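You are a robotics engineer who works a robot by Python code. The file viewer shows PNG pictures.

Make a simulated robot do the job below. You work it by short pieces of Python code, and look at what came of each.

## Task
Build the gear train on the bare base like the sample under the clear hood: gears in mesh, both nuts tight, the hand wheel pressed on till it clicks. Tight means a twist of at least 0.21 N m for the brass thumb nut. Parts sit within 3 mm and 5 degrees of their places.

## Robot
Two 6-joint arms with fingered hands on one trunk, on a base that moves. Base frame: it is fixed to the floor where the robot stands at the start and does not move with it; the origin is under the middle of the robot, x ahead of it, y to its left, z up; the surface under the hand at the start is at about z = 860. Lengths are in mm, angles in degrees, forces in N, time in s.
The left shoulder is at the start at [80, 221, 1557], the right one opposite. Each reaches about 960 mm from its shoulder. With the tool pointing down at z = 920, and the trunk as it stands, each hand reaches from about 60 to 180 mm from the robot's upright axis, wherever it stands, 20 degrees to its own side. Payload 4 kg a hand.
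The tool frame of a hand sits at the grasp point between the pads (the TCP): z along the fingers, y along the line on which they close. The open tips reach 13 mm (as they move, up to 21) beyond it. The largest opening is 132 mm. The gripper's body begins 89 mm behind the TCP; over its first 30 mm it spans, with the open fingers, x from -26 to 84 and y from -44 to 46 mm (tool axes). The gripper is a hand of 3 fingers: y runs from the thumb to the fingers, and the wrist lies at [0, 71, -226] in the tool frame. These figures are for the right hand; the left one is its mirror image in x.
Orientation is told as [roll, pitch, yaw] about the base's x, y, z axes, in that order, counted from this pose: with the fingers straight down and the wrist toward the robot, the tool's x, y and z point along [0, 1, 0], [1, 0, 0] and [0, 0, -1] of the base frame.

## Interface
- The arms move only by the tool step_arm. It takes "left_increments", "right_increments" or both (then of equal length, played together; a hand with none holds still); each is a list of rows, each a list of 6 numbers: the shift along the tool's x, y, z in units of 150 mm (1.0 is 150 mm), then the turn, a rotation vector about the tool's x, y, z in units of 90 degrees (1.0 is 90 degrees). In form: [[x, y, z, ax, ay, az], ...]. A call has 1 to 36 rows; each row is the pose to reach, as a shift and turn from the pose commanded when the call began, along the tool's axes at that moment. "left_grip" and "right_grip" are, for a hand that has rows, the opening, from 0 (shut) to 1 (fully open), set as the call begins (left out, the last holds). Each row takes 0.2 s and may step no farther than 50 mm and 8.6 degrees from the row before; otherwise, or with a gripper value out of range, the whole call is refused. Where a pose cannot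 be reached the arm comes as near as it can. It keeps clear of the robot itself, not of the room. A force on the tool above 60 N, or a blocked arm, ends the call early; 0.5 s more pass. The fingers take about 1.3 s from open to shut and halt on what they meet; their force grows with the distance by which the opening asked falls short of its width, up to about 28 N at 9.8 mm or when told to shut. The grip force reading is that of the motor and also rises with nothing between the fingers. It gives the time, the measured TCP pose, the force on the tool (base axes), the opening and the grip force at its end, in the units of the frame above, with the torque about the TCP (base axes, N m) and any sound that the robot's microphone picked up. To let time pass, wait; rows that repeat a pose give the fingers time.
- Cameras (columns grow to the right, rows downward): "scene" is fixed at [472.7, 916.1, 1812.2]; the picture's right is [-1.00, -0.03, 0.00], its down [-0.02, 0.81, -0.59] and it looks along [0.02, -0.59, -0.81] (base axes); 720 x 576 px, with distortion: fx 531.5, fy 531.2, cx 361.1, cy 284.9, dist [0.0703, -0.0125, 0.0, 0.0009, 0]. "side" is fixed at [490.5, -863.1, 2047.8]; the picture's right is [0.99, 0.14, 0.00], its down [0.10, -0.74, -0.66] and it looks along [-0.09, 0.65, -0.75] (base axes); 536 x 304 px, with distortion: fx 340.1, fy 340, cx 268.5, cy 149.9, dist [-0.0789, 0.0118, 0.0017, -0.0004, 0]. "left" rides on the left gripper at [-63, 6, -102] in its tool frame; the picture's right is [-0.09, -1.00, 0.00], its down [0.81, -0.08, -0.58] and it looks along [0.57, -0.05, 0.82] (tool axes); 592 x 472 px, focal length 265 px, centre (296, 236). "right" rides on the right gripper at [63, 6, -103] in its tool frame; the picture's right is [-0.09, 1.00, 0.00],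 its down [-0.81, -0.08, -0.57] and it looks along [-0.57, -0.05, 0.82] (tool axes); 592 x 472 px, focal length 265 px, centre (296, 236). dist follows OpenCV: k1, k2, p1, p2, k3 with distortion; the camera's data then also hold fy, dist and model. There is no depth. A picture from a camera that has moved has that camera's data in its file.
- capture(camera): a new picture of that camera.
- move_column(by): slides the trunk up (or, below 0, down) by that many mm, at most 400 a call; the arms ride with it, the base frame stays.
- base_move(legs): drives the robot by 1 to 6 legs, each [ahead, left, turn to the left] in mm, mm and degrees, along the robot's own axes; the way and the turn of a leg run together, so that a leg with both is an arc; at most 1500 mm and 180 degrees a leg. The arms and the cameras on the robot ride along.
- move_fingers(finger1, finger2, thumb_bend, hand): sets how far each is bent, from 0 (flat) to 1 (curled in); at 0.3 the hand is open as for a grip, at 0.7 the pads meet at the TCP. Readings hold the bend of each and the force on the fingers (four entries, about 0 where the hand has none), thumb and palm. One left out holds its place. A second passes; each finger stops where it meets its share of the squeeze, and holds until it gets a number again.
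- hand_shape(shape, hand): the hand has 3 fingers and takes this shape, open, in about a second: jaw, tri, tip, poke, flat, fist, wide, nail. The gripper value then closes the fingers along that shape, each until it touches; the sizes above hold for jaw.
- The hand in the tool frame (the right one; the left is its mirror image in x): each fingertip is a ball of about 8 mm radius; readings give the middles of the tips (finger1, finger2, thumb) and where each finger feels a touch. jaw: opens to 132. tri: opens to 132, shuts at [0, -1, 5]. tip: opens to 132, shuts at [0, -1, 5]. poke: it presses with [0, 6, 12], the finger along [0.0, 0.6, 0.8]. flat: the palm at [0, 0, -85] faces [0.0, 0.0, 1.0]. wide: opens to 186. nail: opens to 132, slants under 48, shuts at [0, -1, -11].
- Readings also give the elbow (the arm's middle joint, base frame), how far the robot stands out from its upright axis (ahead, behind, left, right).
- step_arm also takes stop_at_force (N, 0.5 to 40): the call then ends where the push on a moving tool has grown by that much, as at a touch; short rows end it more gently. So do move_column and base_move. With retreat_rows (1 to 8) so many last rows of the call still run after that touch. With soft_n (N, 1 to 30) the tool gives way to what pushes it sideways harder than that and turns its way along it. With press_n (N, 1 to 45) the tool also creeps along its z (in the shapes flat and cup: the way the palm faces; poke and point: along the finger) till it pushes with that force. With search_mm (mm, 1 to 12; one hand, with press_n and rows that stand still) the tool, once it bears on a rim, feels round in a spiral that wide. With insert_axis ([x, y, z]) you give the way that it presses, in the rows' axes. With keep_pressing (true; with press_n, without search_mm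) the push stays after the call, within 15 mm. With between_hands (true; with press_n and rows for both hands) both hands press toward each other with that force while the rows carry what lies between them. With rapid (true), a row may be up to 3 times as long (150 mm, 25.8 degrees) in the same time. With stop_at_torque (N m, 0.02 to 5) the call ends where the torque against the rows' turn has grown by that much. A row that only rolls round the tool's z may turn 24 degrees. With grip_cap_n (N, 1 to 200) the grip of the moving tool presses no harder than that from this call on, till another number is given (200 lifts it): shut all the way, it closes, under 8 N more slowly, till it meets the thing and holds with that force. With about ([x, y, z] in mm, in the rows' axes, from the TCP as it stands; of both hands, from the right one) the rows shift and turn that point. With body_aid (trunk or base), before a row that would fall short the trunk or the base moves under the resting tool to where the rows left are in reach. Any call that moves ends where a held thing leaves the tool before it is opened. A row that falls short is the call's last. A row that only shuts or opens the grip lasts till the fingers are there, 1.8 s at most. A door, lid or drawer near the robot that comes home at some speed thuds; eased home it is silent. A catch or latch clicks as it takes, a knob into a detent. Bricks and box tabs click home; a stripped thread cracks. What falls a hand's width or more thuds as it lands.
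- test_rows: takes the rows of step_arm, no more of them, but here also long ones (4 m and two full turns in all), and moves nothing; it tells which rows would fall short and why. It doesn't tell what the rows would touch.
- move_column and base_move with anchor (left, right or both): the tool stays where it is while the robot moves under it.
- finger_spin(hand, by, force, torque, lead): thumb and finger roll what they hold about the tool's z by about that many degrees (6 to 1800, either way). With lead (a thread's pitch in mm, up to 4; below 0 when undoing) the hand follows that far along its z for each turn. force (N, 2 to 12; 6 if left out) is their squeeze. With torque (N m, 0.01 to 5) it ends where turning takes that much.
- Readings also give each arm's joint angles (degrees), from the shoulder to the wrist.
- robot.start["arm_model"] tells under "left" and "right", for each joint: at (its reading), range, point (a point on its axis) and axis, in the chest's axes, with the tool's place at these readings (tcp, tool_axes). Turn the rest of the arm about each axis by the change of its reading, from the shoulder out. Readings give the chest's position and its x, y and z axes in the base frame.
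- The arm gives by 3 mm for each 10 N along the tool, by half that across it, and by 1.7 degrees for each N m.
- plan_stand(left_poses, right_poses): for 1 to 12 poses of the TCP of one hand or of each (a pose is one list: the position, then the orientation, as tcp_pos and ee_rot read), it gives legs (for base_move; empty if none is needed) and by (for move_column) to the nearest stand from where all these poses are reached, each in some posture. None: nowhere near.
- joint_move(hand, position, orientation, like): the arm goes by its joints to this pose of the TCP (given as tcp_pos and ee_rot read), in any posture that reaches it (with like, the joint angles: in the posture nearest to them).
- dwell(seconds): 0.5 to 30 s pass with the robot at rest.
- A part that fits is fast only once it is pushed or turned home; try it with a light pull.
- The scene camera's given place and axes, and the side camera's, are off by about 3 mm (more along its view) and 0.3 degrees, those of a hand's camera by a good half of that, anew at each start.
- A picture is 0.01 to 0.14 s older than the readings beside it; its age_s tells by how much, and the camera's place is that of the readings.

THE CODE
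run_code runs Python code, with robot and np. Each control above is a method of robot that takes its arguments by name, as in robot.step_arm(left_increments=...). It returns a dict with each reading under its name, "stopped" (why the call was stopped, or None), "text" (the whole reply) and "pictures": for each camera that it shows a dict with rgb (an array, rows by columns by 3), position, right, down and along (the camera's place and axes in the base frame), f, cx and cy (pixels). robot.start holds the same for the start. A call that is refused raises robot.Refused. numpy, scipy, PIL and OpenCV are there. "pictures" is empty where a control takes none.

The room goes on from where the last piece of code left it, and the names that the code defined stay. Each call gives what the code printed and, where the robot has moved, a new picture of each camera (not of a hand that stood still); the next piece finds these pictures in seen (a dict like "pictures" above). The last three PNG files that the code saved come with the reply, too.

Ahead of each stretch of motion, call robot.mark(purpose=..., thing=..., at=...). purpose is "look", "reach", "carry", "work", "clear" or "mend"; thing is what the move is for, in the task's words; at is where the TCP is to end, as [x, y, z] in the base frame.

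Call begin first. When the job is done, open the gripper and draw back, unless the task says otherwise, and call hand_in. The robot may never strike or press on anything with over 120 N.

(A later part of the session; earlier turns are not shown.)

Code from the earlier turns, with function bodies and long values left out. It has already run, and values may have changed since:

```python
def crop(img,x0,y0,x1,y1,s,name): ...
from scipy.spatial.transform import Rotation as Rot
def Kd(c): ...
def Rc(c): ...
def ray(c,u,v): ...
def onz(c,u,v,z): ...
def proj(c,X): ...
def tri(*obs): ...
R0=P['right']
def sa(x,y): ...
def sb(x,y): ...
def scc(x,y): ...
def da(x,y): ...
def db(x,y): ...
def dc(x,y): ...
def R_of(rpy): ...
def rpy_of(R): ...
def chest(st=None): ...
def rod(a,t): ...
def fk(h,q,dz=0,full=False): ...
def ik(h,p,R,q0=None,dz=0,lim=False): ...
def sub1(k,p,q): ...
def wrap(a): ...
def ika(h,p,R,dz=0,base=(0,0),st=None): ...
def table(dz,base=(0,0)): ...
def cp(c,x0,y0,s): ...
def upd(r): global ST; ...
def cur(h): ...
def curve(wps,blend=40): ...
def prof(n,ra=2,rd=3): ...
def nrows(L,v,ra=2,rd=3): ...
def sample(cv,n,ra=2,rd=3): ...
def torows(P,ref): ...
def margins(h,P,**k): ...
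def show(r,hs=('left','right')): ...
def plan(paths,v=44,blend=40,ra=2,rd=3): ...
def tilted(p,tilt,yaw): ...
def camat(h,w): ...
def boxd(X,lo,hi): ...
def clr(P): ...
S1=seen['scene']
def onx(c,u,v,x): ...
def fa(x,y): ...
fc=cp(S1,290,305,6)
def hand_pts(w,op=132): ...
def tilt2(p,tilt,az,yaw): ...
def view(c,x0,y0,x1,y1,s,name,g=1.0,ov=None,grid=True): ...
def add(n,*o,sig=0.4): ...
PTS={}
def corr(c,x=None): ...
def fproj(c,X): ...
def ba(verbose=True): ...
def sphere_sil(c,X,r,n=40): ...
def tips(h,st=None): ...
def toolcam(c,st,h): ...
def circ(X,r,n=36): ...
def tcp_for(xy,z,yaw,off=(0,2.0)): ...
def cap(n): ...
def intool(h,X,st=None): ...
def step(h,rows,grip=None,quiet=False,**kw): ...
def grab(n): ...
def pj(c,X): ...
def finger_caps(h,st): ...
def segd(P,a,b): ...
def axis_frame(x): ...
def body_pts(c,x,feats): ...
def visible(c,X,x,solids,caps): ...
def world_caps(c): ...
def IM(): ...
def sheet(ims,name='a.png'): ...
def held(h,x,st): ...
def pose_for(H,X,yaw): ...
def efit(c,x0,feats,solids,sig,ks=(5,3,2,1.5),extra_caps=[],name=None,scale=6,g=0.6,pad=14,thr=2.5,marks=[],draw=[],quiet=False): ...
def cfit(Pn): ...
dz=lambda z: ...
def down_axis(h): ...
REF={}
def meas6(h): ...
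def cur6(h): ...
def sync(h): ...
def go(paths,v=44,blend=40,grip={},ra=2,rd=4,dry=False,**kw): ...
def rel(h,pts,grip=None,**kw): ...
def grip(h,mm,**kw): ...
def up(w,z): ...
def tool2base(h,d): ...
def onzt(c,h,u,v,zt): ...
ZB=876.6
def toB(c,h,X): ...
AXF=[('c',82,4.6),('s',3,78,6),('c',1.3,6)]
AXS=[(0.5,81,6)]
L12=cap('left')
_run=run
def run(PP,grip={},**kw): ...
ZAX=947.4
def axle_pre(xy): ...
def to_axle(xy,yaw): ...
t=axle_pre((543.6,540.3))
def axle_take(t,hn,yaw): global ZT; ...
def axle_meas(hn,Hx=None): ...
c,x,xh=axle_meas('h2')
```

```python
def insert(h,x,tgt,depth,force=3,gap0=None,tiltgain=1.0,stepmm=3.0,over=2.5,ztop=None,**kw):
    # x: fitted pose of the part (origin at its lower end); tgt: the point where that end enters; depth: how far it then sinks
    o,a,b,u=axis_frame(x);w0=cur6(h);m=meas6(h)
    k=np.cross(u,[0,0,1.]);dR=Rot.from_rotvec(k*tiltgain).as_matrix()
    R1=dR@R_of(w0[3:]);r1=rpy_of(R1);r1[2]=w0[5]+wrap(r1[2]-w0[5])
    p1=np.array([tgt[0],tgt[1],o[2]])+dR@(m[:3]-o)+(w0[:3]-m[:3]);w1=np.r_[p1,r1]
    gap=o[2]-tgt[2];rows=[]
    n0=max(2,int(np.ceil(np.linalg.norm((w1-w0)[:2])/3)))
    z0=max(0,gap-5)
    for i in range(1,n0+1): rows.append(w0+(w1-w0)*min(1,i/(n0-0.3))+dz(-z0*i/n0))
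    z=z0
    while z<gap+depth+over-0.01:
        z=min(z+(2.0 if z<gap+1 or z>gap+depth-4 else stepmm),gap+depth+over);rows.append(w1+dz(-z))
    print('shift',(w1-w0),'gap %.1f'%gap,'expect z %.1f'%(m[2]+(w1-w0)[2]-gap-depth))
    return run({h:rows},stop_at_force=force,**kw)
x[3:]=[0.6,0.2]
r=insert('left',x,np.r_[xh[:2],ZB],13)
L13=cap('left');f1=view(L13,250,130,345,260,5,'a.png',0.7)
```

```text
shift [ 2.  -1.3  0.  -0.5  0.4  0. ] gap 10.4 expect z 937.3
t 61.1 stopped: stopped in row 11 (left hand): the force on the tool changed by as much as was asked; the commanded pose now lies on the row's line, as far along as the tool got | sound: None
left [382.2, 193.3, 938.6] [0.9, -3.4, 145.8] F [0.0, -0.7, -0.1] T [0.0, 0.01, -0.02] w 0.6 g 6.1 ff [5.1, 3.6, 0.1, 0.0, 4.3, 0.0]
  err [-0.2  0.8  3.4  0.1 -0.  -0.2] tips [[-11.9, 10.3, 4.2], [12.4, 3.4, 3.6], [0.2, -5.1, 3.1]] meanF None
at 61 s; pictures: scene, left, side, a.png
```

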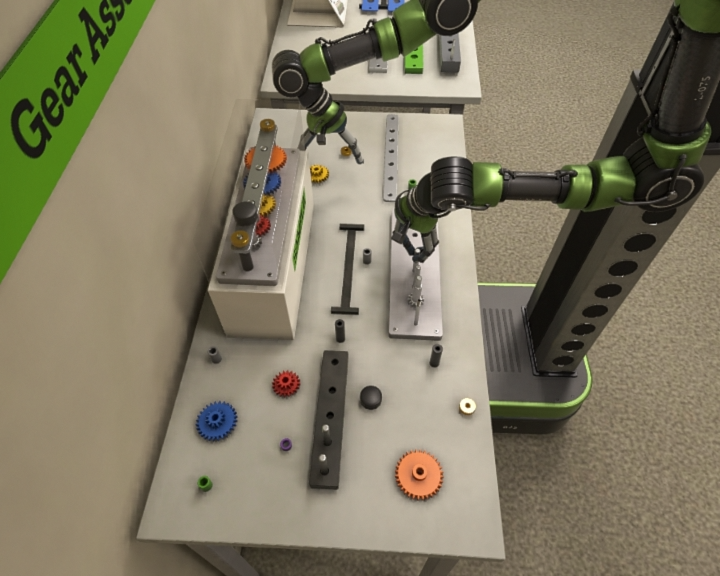

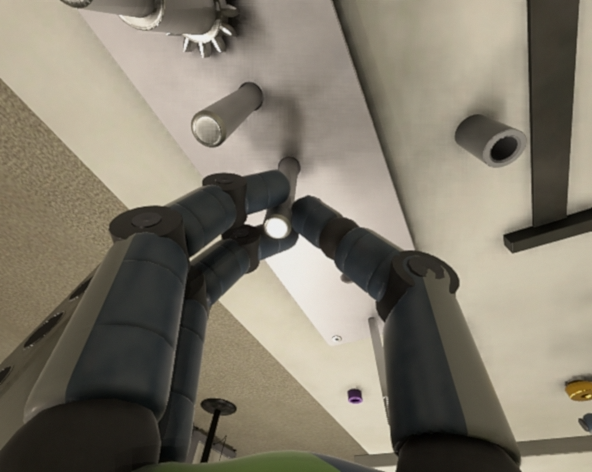

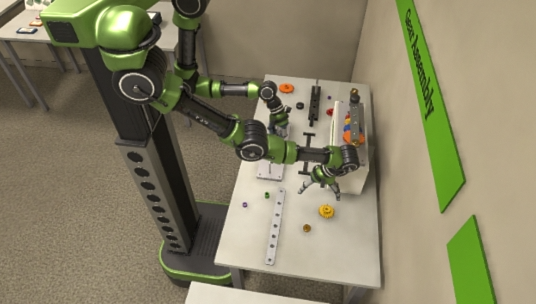

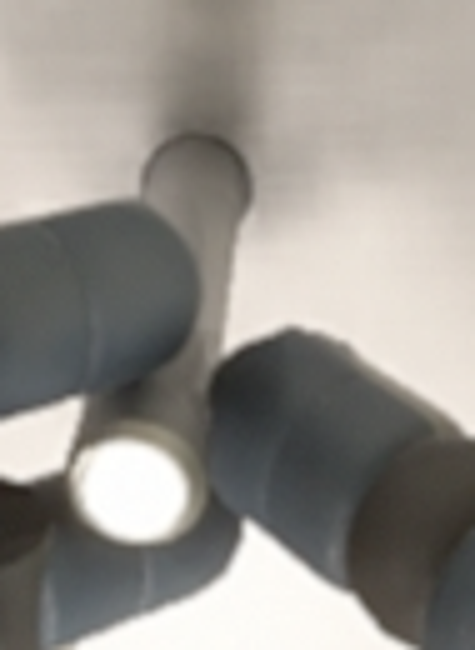

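```python
robot.mark(purpose='clear',thing='axle',at=[382,193,990])
r=grip('left',28)
r=to_axle((544.5,590.0),152)
t=axle_pre((544.5,590.0))
import shutil;shutil.copy('a.png','b.png')
if abs(t[0])<2.5 and abs(t[1]-3.5)<3:
    axle_take(t,'h3',138)
    c,x,xh=axle_meas('h3')
```

```text
t 62.1 stopped: None | sound: None
left [381.9, 193.2, 938.9] [0.9, -3.4, 145.8] F [0.7, 0.8, 0.0] T [-0.01, 0.0, 0.0] w 29.2 g 0.1 ff [0.1, 0.1, 0.0, 0.1, 0.0, 0.1]
  err [-0.3 -0.1  0.3  0.   0.   0. ] tips [[-12.0, 24.3, 5.2], [11.6, 23.1, 4.5], [-0.3, -23.2, 3.6]] meanF [-0.15, -0.14, -0.31]
t 66.8 stopped: None | sound: None
left [547.4, 589.2, 939.5] [-0.5, 0.1, 151.9] F [0.2, -0.4, -0.1] T [0.02, 0.02, -0.01] w 29.0 g 0.0 ff [0.0, 0.0, 0.0, 0.1, 0.0, 0.1]
  err [ 0.3  0.6  1.  -0.5  0.1 -0.1] tips [[-12.0, 24.3, 5.2], [11.6, 23.1, 4.5], [-0.3, -23.2, 3.6]] meanF None
  fit [545.7, 590.36, 865.4, -0.44, -0.37] n 140 med res px 0.31
axle in tool [0.5 2.3 6.1]
t 68.7 stopped: None | sound: None
left [548.0, 587.7, 940.0] [-0.3, 0.0, 151.9] F [-0.1, 0.3, -0.4] T [0.05, 0.01, 0.0] w 0.0 g 4.8 ff [4.5, 2.8, 0.0, 0.0, 4.2, 0.0]
  err [-0.4 -0.   1.1 -0.1 -0.  -0.1] tips [[-12.3, 11.2, 6.4], [11.7, 8.0, 4.3], [0.3, -5.7, 3.6]] meanF [0.14, 0.11, -0.1]
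ZT -8.060344319892579
t 74.2 stopped: None | sound: None
left [378.3, 142.7, 961.0] [1.5, -3.5, 138.0] F [0.1, -0.1, -1.5] T [0.0, 0.01, 0.0] w 0.0 g 6.3 ff [5.0, 3.6, 0.1, 0.1, 4.7, 0.0]
  err [-0.7 -0.5 -0.3  0.2  0.3  0. ] tips [[-12.4, 10.9, 5.2], [11.8, 7.5, 4.8], [0.0, -5.3, 2.9]] meanF None
  fit [373.59, 142.08, 887.22, -1.08, 3.7] n 107 med res px 0.22
  fit [374.25, 146.04, 876.6, -0.0, 0.0] n 44 med res px 0.20
hole [374.3 146. ] map [374.8 146.6]
at 74 s; pictures: scene, left, side, b.png, a.png
```

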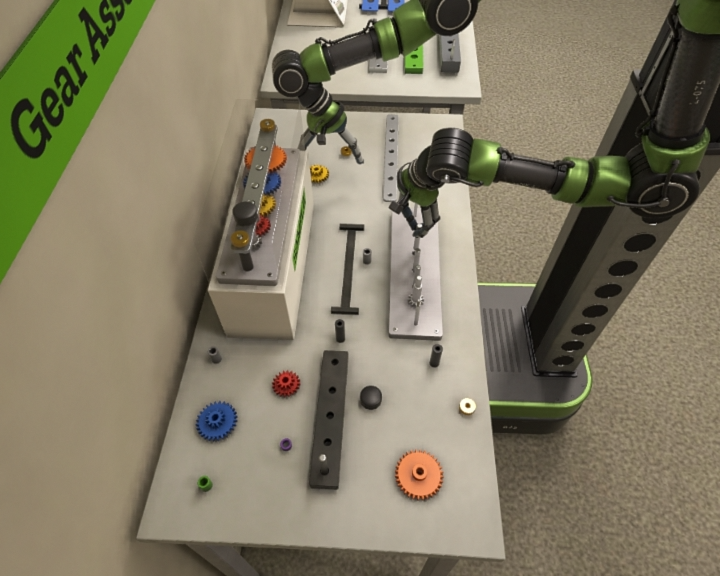

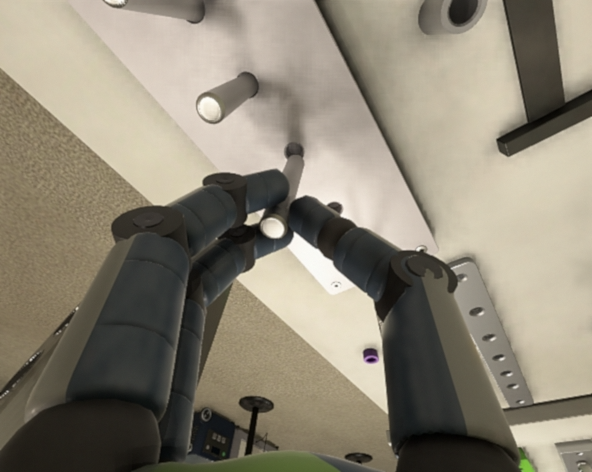

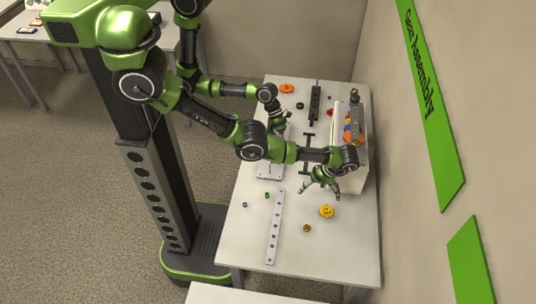

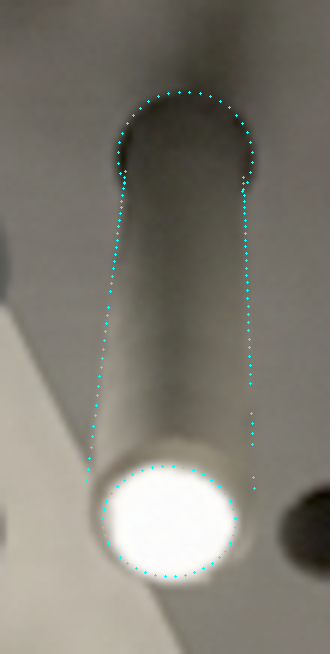

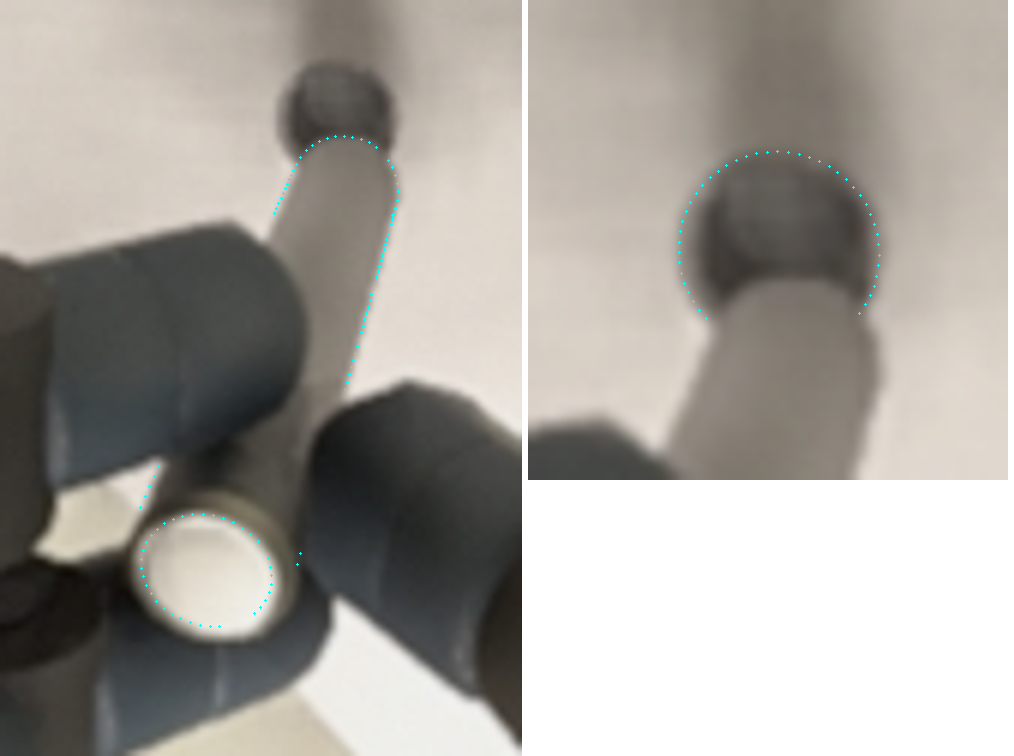

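```python
x[3:]=[-1.3,3.3]
r=insert('left',x,np.r_[xh[:2],ZB],13)
L14=cap('left');f1=view(L14,250,130,345,260,5,'a.png',0.7)
```

```text
shift [ 2.3 -0.3 -0.2 -1.6 -3.2  0.1] gap 10.6 expect z 937.2
t 77.3 stopped: stopped in row 11 (left hand): the force on the tool changed by as much as was asked; the commanded pose now lies on the row's line, as far along as the tool got | sound: None
left [381.5, 143.6, 936.7] [0.0, -7.0, 138.3] F [-1.0, -0.5, 0.8] T [0.01, 0.02, -0.01] w 0.0 g 6.1 ff [5.4, 4.3, 0.1, 0.0, 4.8, 0.0]
  err [ 0.5  0.9  1.8  0.2 -0.1  0.2] tips [[-12.4, 10.9, 5.2], [11.6, 6.7, 3.9], [0.0, -5.3, 2.9]] meanF None
at 77 s; pictures: scene, left, side, a.png
```

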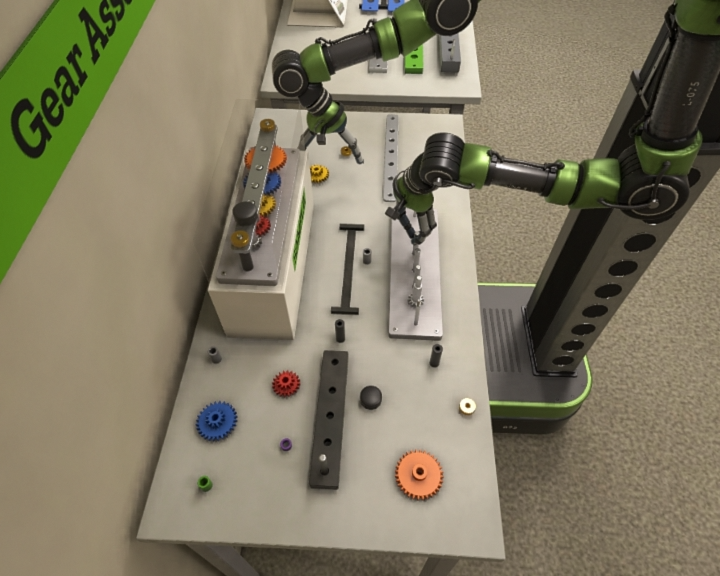

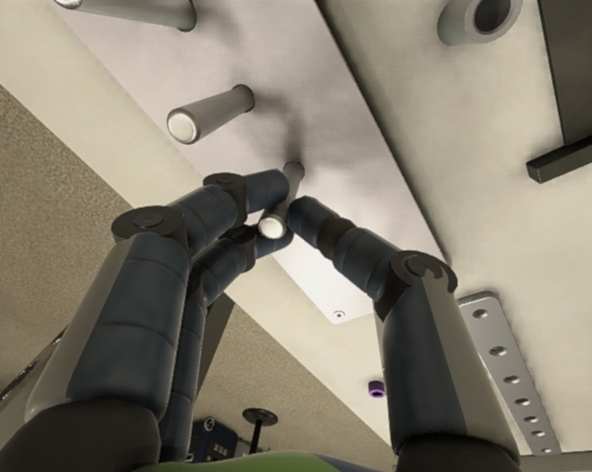

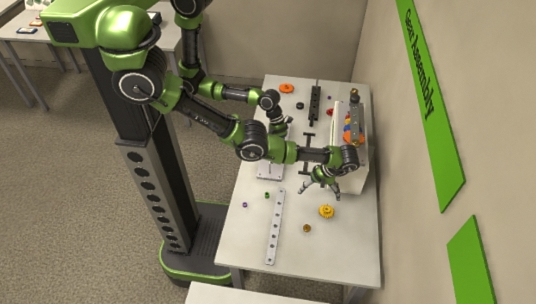

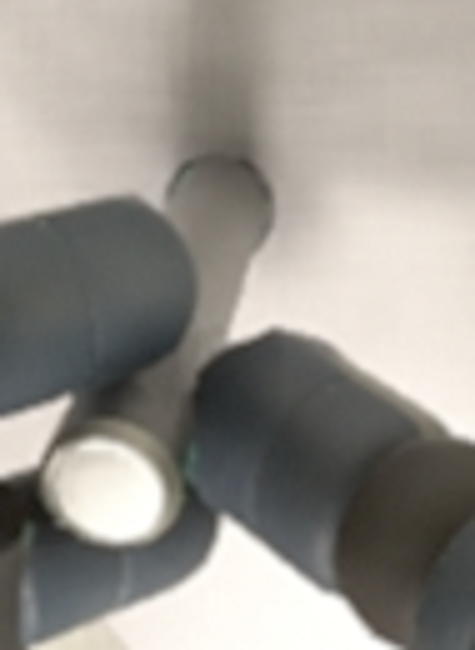

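```python
robot.mark(purpose='clear',thing='axle',at=[381,143,990])
r=grip('left',28)
a3=onz(corr(S1),*fc(196,915)[1:],ZAX);print(a3)
r=to_axle(a3[:2]+[0.5,0],160)
t=axle_pre(a3[:2]+[0.5,0])
shutil.copy('a.png','b.png')
if abs(t[0])<2.5 and abs(t[1]-3.5)<3:
    axle_take(t,'h4',130)
    c,x,xh=axle_meas('h4')
```

```text
t 78.4 stopped: None | sound: None
left [381.4, 143.8, 936.8] [0.0, -7.0, 138.3] F [-0.4, -1.1, 0.3] T [0.05, 0.01, -0.02] w 28.6 g 0.1 ff [0.1, 0.0, 0.1, 0.0, 0.0, 0.1]
  err [-0.1  0.2  0.1  0.   0.   0. ] tips [[-11.6, 21.5, 4.6], [12.3, 21.6, 5.0], [-0.5, -22.8, 3.7]] meanF [0.09, -0.28, -0.3]
[545.5 639.7 947.4]
t 83.4 stopped: None | sound: None
left [548.8, 637.7, 940.4] [-0.1, 0.1, 159.8] F [0.9, -0.3, 0.1] T [0.04, 0.0, 0.02] w 28.6 g 0.0 ff [0.1, 0.0, 0.0, 0.0, 0.1, 0.0]
  err [ 0.  -1.   1.9 -0.1  0.1 -0.2] tips [[-11.6, 21.5, 4.6], [12.3, 21.6, 5.0], [-0.5, -22.8, 3.7]] meanF None
  fit [547.12, 641.0, 865.4, -0.49, -0.32] n 133 med res px 0.39
axle in tool [-2.   3.1  7. ]
t 85.1 stopped: None | sound: None
left [549.6, 639.5, 938.6] [-0.1, 0.1, 159.8] F [-0.2, 0.2, 0.2] T [0.01, -0.03, -0.01] w 3.0 g 5.6 ff [3.3, 2.6, 0.1, 0.1, 4.2, 0.1]
  err [-0.5 -0.4 -0.7 -0.1  0.1 -0.1] tips [[-11.8, 9.3, 5.3], [11.6, 7.8, 4.2], [-0.5, -7.5, 2.7]] meanF [0.03, -0.14, 0.17]
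ZT -8.402907116270512
t 91.3 stopped: None | sound: None
left [379.5, 85.9, 961.9] [1.2, -3.7, 129.8] F [0.2, -0.3, -0.2] T [-0.02, 0.0, 0.0] w 2.1 g 5.5 ff [3.7, 3.0, 0.1, 0.0, 4.4, 0.1]
  err [ 2.2 -1.7  0.9 -0.1  0.1 -0.2] tips [[-11.8, 9.3, 5.3], [11.6, 7.8, 4.2], [0.0, -6.9, 3.3]] meanF None
  fit [376.6, 94.65, 888.48, -0.89, -1.9] n 95 med res px 0.42
  fit [372.12, 91.77, 876.6, -0.0, -0.0] n 28 med res px 0.20
hole [372.1  91.8] map [373.6  91.6]
at 91 s; pictures: scene, left, side, b.png, a.png
```

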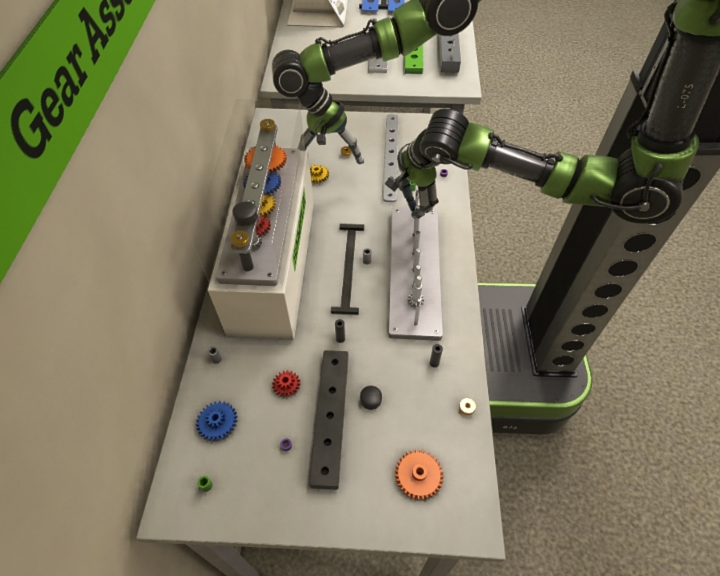

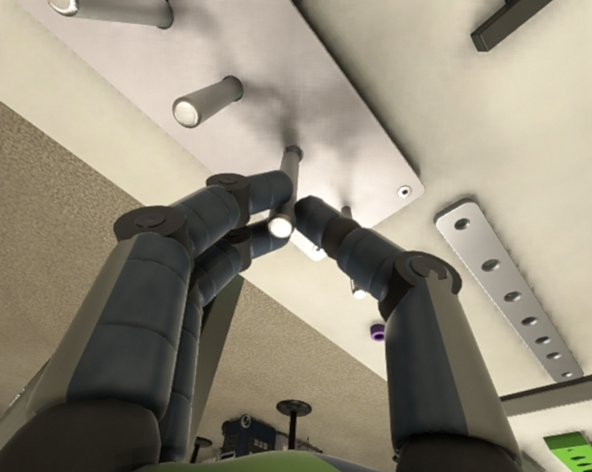

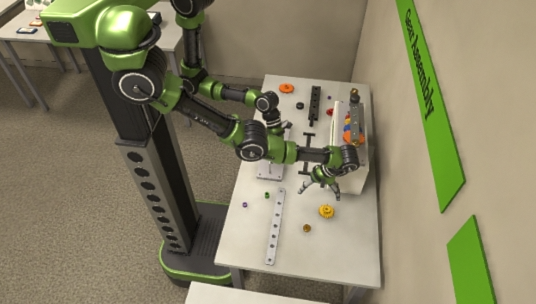

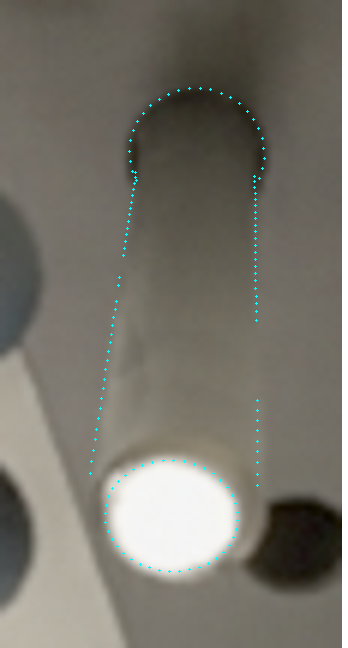

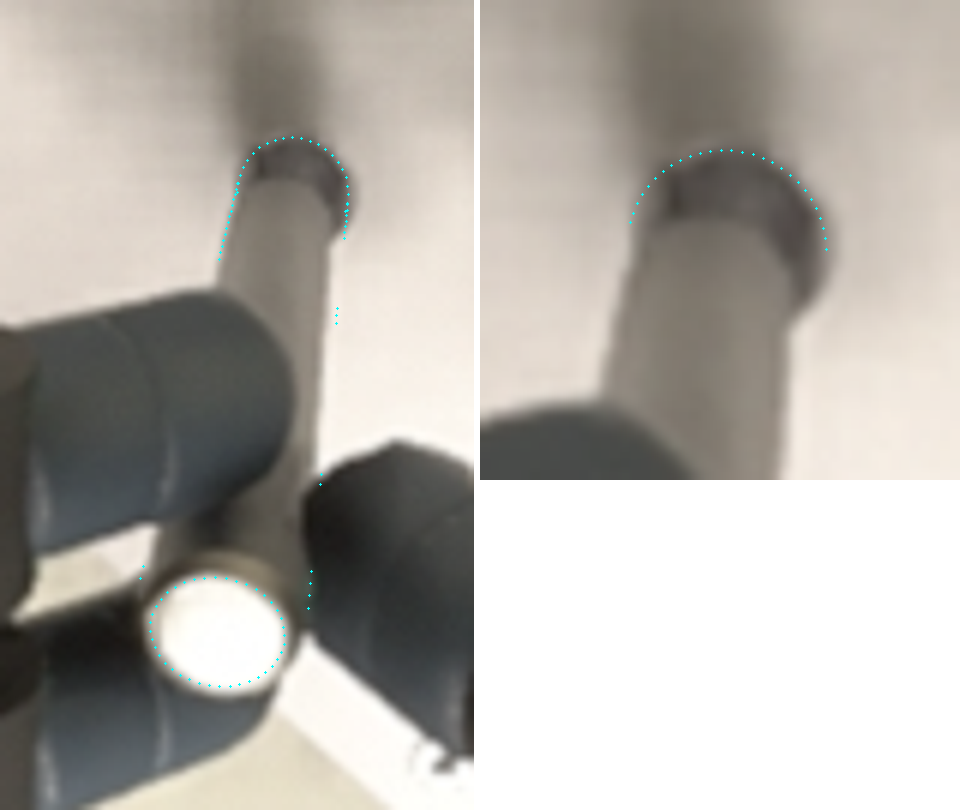

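```python
pb=pj(corr(c),x[None,:3])[0]+np.array([-14,43])/6
b0=onz(corr(c),*pb,x[2]);tp=axis_frame(x)[0]+82*axis_frame(x)[3]
ims=IM();x=efit(c,np.r_[b0,np.degrees((tp-b0)[:2]/82)],AXF,AXS,[2,2,.05,3,3],ks=(2,1.5,1.5),name=ims,g=0.8,pad=22)
o,a,b,u=axis_frame(x)
xh=efit(c,np.r_[xh[:2],ZB,0,0],[('c',0,7.0,60)],[],[1.5,1.5,.01,.01,.01],ks=(2,1.5),extra_caps=[(o+5*u,o+80*u,6.5)],name=ims,g=0.8,scale=10)
sheet(ims);print(c['age_s'],cur6('left'),meas6('left'))
```

```text
fit [372.23, 92.54, 888.48, 2.12, -0.46] n 96 med res px 0.43
  fit [372.12, 91.75, 876.6, -0.0, 0.0] n 38 med res px 0.17
0.028 [378.2  86.9 961.3   1.3  -3.8 129.9] [379.5  85.9 961.9   1.2  -3.7 129.8]
at 91 s; pictures: a.png
```

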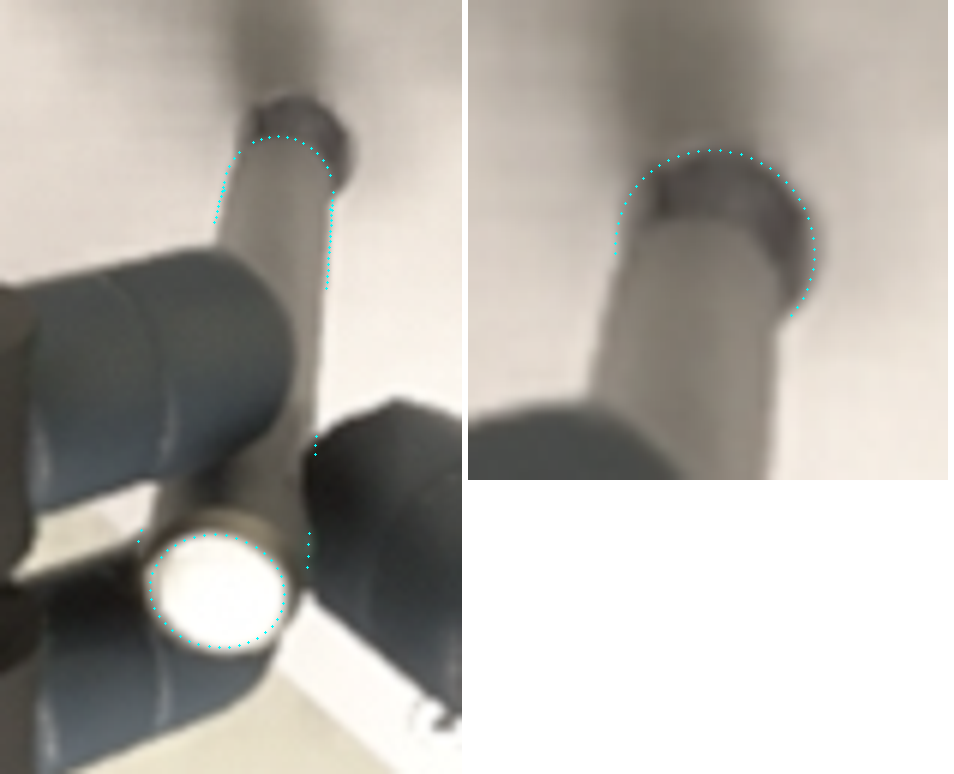

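```python
def approach(h,x,tgt,gap,n=4,bias=(0,0),**kw):
    o,a,b,u=axis_frame(x);w0=cur6(h);m=meas6(h)
    dR=Rot.from_rotvec(np.cross(u,[0,0,1.])).as_matrix()
    r1=rpy_of(dR@R_of(w0[3:]));r1[2]=w0[5]+wrap(r1[2]-w0[5])
    w1=np.r_[np.array([tgt[0]+bias[0],tgt[1]+bias[1],tgt[2]+gap])+dR@(m[:3]-o),r1]
    t=prof(n,1,n-1)[0];return run({h:[w0+(w1-w0)*k for k in t]},**kw)
Hc=held('left',x,c['st'])
r=approach('left',x,[372.8,91.6,ZB],6)
c,x,xh=axle_meas('h4',Hc[0])
```

```text
t 92.5 stopped: None | sound: None
left [378.8, 85.5, 955.8] [-0.1, -2.3, 130.0] F [0.4, 0.1, -1.9] T [0.02, -0.01, 0.02] w 2.1 g 5.7 ff [3.7, 3.0, 0.1, 0.0, 4.2, 0.1]
  err [ 1.4 -0.1 -0.5 -0.  -0.2  0. ] tips [[-11.8, 9.3, 5.3], [11.6, 7.8, 4.2], [0.0, -6.9, 3.3]] meanF None
  fit [375.39, 92.0, 882.15, -1.37, -1.89] n 95 med res px 0.24
  fit [372.7, 91.55, 876.6, 0.0, -0.0] n 30 med res px 0.17
hole [372.7  91.5] map [373.6  91.6]
at 93 s; pictures: scene, left, side, a.png
```

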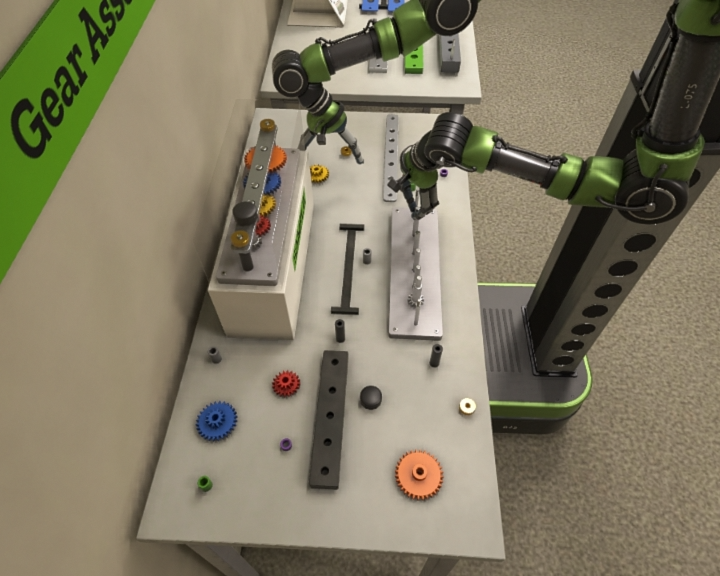

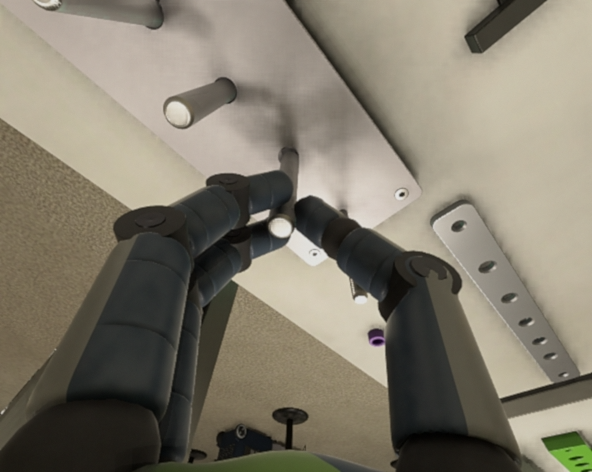

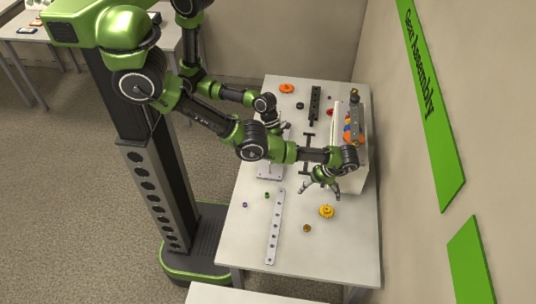

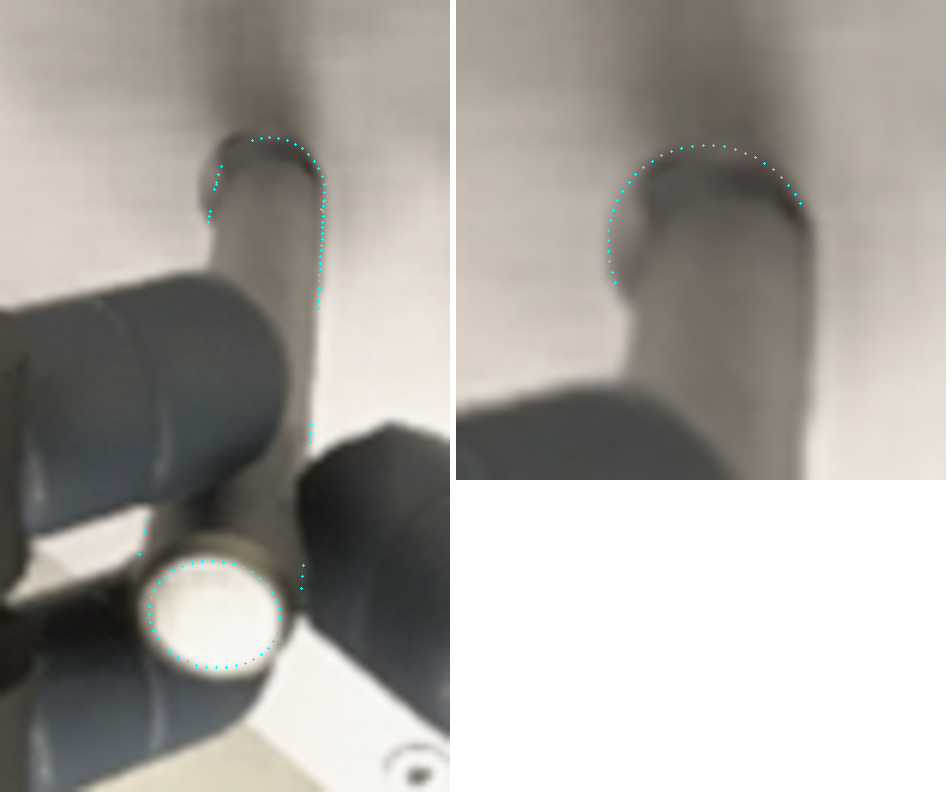

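```python
def xfrom(c,h,H):
    st=c['st'];R=R_of(st[h+'_ee_rot']);u=R@H[1];return np.r_[toB(c,h,H[0]),np.degrees(np.arctan(u[:2]/u[2]))]
x=xfrom(c,'left',Hc);print(x)
r=insert('left',x,np.r_[xh[:2],ZB],13)
L15=cap('left');f1=view(L15,250,130,345,260,5,'a.png',0.7)
```

```text
[373.9  91.8 882.1   0.2  -0.2]
shift [-1.5  0.   0.  -0.   0.3  0. ] gap 5.5 expect z 937.3
t 94.2 stopped: stopped in row 6 (left hand): the force on the tool changed by as much as was asked; the commanded pose now lies on the row's line, as far along as the tool got | sound: None
left [376.4, 84.8, 954.1] [0.0, -2.1, 130.0] F [0.1, -0.3, 0.4] T [0.0, 0.04, 0.06] w 2.2 g 6.5 ff [4.1, 3.5, 0.0, 0.0, 4.7, 0.1]
  err [ 0.  -0.7 19.   0.1 -0.3  0. ] tips [[-11.8, 9.3, 5.3], [11.6, 7.8, 4.2], [-0.5, -6.4, 3.0]] meanF None
at 94 s; pictures: scene, left, side, a.png
```

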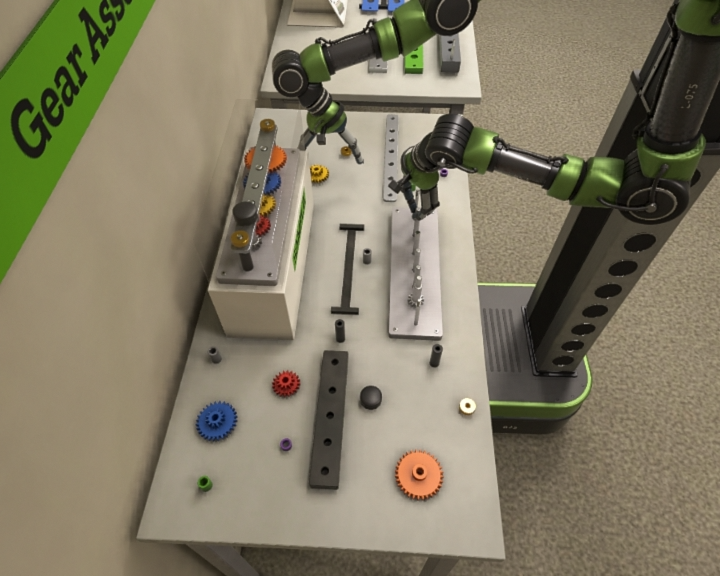

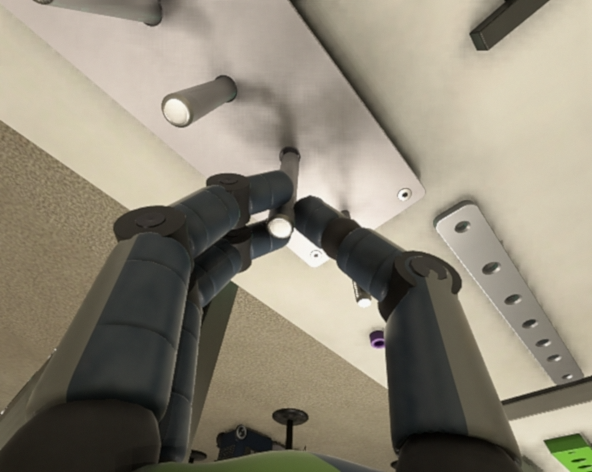

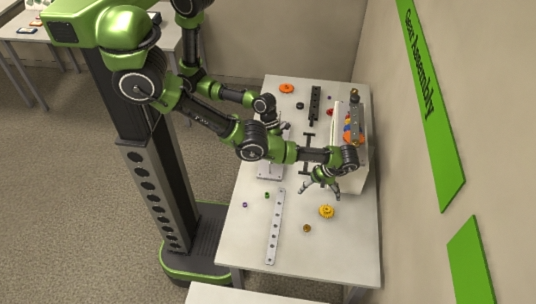

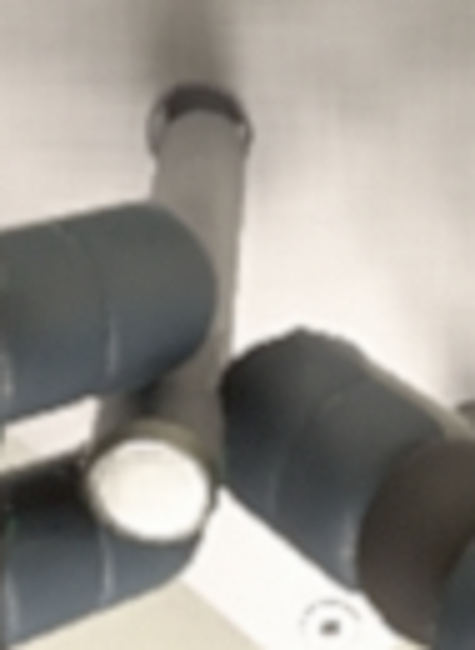

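```python
d=tool2base('left',[-1.8,0.3,0]);d[2]=0
r=rel('left',[d*0.6+[0,0,1],d+[0,0,1],d+[0,0,0]]+[d+[0,0,-z] for z in (1.5,3.5,6,9,12,14,16,18,19.5)],stop_at_force=3.5)
L15=cap('left');f1=view(L15,250,130,345,260,5,'a.png',0.7)
```

```text
t 97.0 stopped: stopped in row 12 (left hand): the force on the tool changed by as much as was asked; the commanded pose now lies on the row's line, as far along as the tool got | sound: None
left [378.5, 87.1, 939.5] [0.0, -2.1, 129.9] F [-0.3, -0.1, -1.5] T [-0.02, -0.01, -0.01] w 2.3 g 5.5 ff [4.9, 4.6, 0.1, 0.0, 4.3, 0.0]
  err [ 0.9  0.9  4.9  0.   0.  -0.1] tips [[-11.5, 8.8, 3.3], [11.6, 7.8, 4.2], [-0.5, -6.4, 3.0]] meanF None
at 97 s; pictures: scene, left, side, a.png
```

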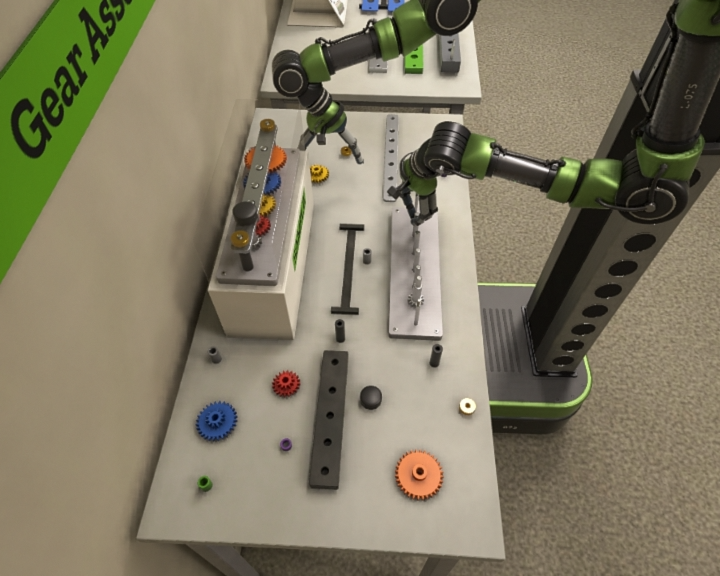

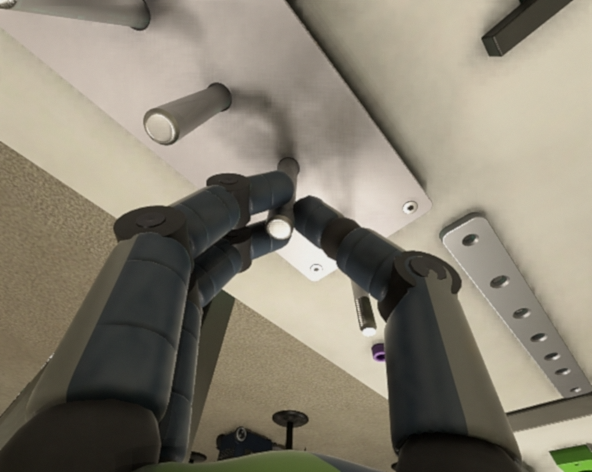

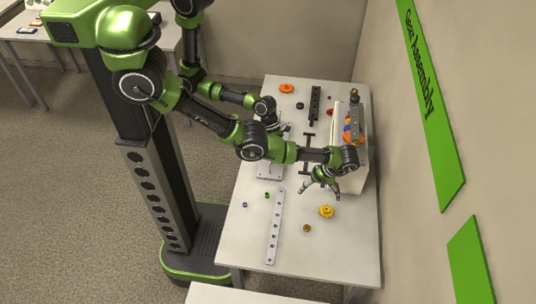

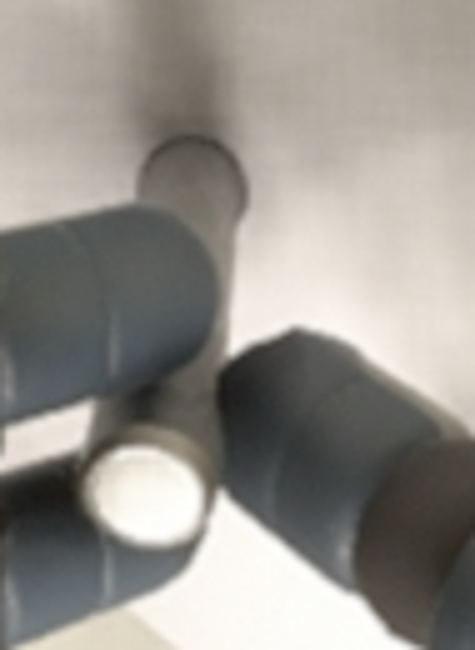

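```python
robot.mark(purpose='clear',thing='axle',at=[378,87,990])
r=grip('left',30)
L16=cap('left')
def mg(h,p,yaw,dz=0,base=(0,0),tilt=0):
    s=ika(h,p,R_of([0,tilt,yaw]),dz,base)
    if not s: return -99,0
    return s[0][1],s[0][0][6]
res=[]
for bx in range(-200,41,20):
  for by in range(-200,301,20):
    for dz_ in (25,-30,-80):
      for yp,yl in ((180,0),(0,180)):
        a=[mg('right',(428,-200,z),yp-1.3,dz_,(bx,by)) for z in(872,900)];b=[mg('right',(376,186,z),yl-1.1,dz_,(bx,by)) for z in (945,985)]
        m=min(q[0] for q in a+b)
        res.append((round(m,1),bx,by,dz_,yp,int(a[0][1]),int(b[0][1])))
res.sort(key=lambda r:-(min(r[0],10)-0.01*np.hypot(r[1],r[2])))
for r_ in res[:25]: print(r_)
print([r_ for r_ in res if r_[1]==0 and r_[2]==0])
```

```text
t 98.0 stopped: None | sound: None
left [377.9, 86.7, 939.6] [0.0, -2.1, 129.9] F [0.5, -0.2, 0.5] T [0.0, 0.03, -0.02] w 29.4 g 0.1 ff [0.0, 0.1, 0.0, 0.0, 0.0, 0.0]
  err [-0.6 -0.4  0.1  0.   0.   0. ] tips [[-11.7, 23.3, 6.2], [11.9, 23.3, 5.3], [-0.2, -23.7, 3.8]] meanF [-0.01, 0.19, -0.2]
(np.float64(10.9), 40, -80, 25, 180, -143, 52)
(np.float64(9.1), 20, -60, 25, 180, -151, 51)
(np.float64(8.3), 40, -60, 25, 180, -149, 54)
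(np.float64(8.6), 40, -120, -30, 180, -139, 57)
(np.float64(7.1), 0, -40, 25, 180, -158, 49)
(np.float64(6.6), -20, -40, 25, 180, -160, 46)
(np.float64(6.8), 0, -100, -30, 180, -147, 53)
(np.float64(6.2), 20, -40, 25, 180, -157, 52)
(np.float64(5.8), 40, -40, 25, 180, -155, 55)
(np.float64(6.1), 20, -100, -30, 180, -145, 56)
(np.float64(7.9), -40, 280, 25, 0, -25, -147)
(np.float64(7.8), -20, 300, 25, 0, -28, -149)
(np.float64(4.9), -20, -20, 25, 180, -165, 47)
(np.float64(5.2), -20, -80, -30, 180, -153, 51)
(np.float64(5.3), 40, -100, -30, 180, -143, 59)
(np.float64(4.4), 0, -20, 25, 180, -165, 50)
(np.float64(5.4), 20, -140, -80, 180, -142, 59)
(np.float64(6.4), -60, 240, 25, 0, -21, -141)
(np.float64(4.2), -40, -20, 25, 180, -166, 44)
(np.float64(5.8), -80, 200, 25, 0, -16, -137)
(np.float64(3.8), 20, -20, 25, 180, -163, 53)
(np.float64(5.8), -40, 260, 25, 0, -24, -143)
(np.float64(4.3), -20, -120, -80, 180, -149, 54)
(np.float64(3.5), 40, -20, 25, 180, -162, 55)
(np.float64(3.8), 0, -80, -30, 180, -152, 55)
[(np.float64(-0.1), 0, 0, 25, 180, -171, 50), (np.float64(-6.1), 0, 0, -30, 180, -172, 56), (np.float64(-6.7), 0, 0, 25, 0, 3, -110), (np.float64(-12.5), 0, 0, -80, 180, -173, 61), (np.float64(-16.4), 0, 0, -30, 0, 4, -116), (np.float64(-24.7), 0, 0, -80, 0, 5, -120)]
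at 98 s; pictures: scene, left, side
```

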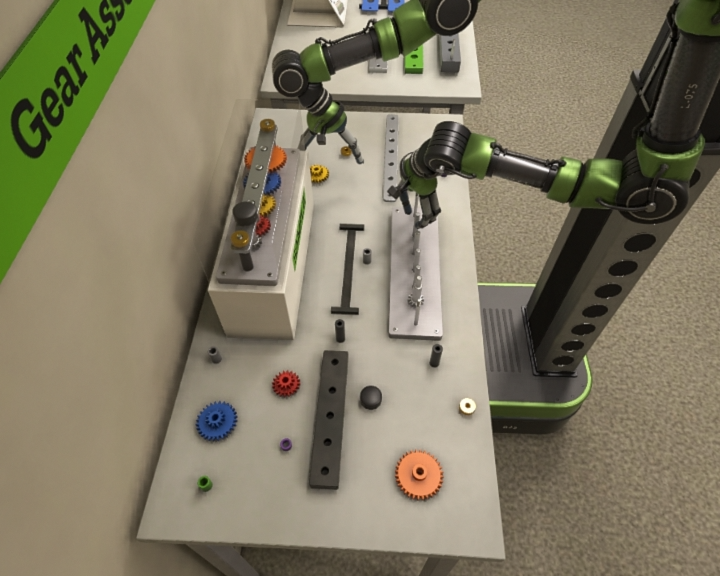

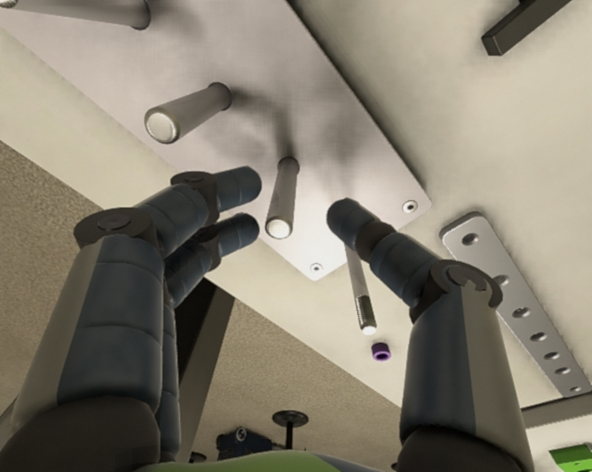

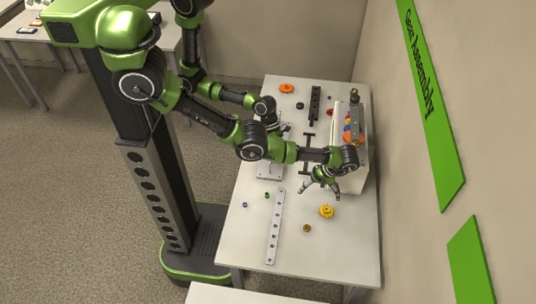

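```python
f1=view(L16,300,180,592,410,4,'a.png',1.0)
f2=view(R0,0,70,420,390,3,'b.png',1.0)
```

```text
at 98 s; pictures: a.png, b.png
```

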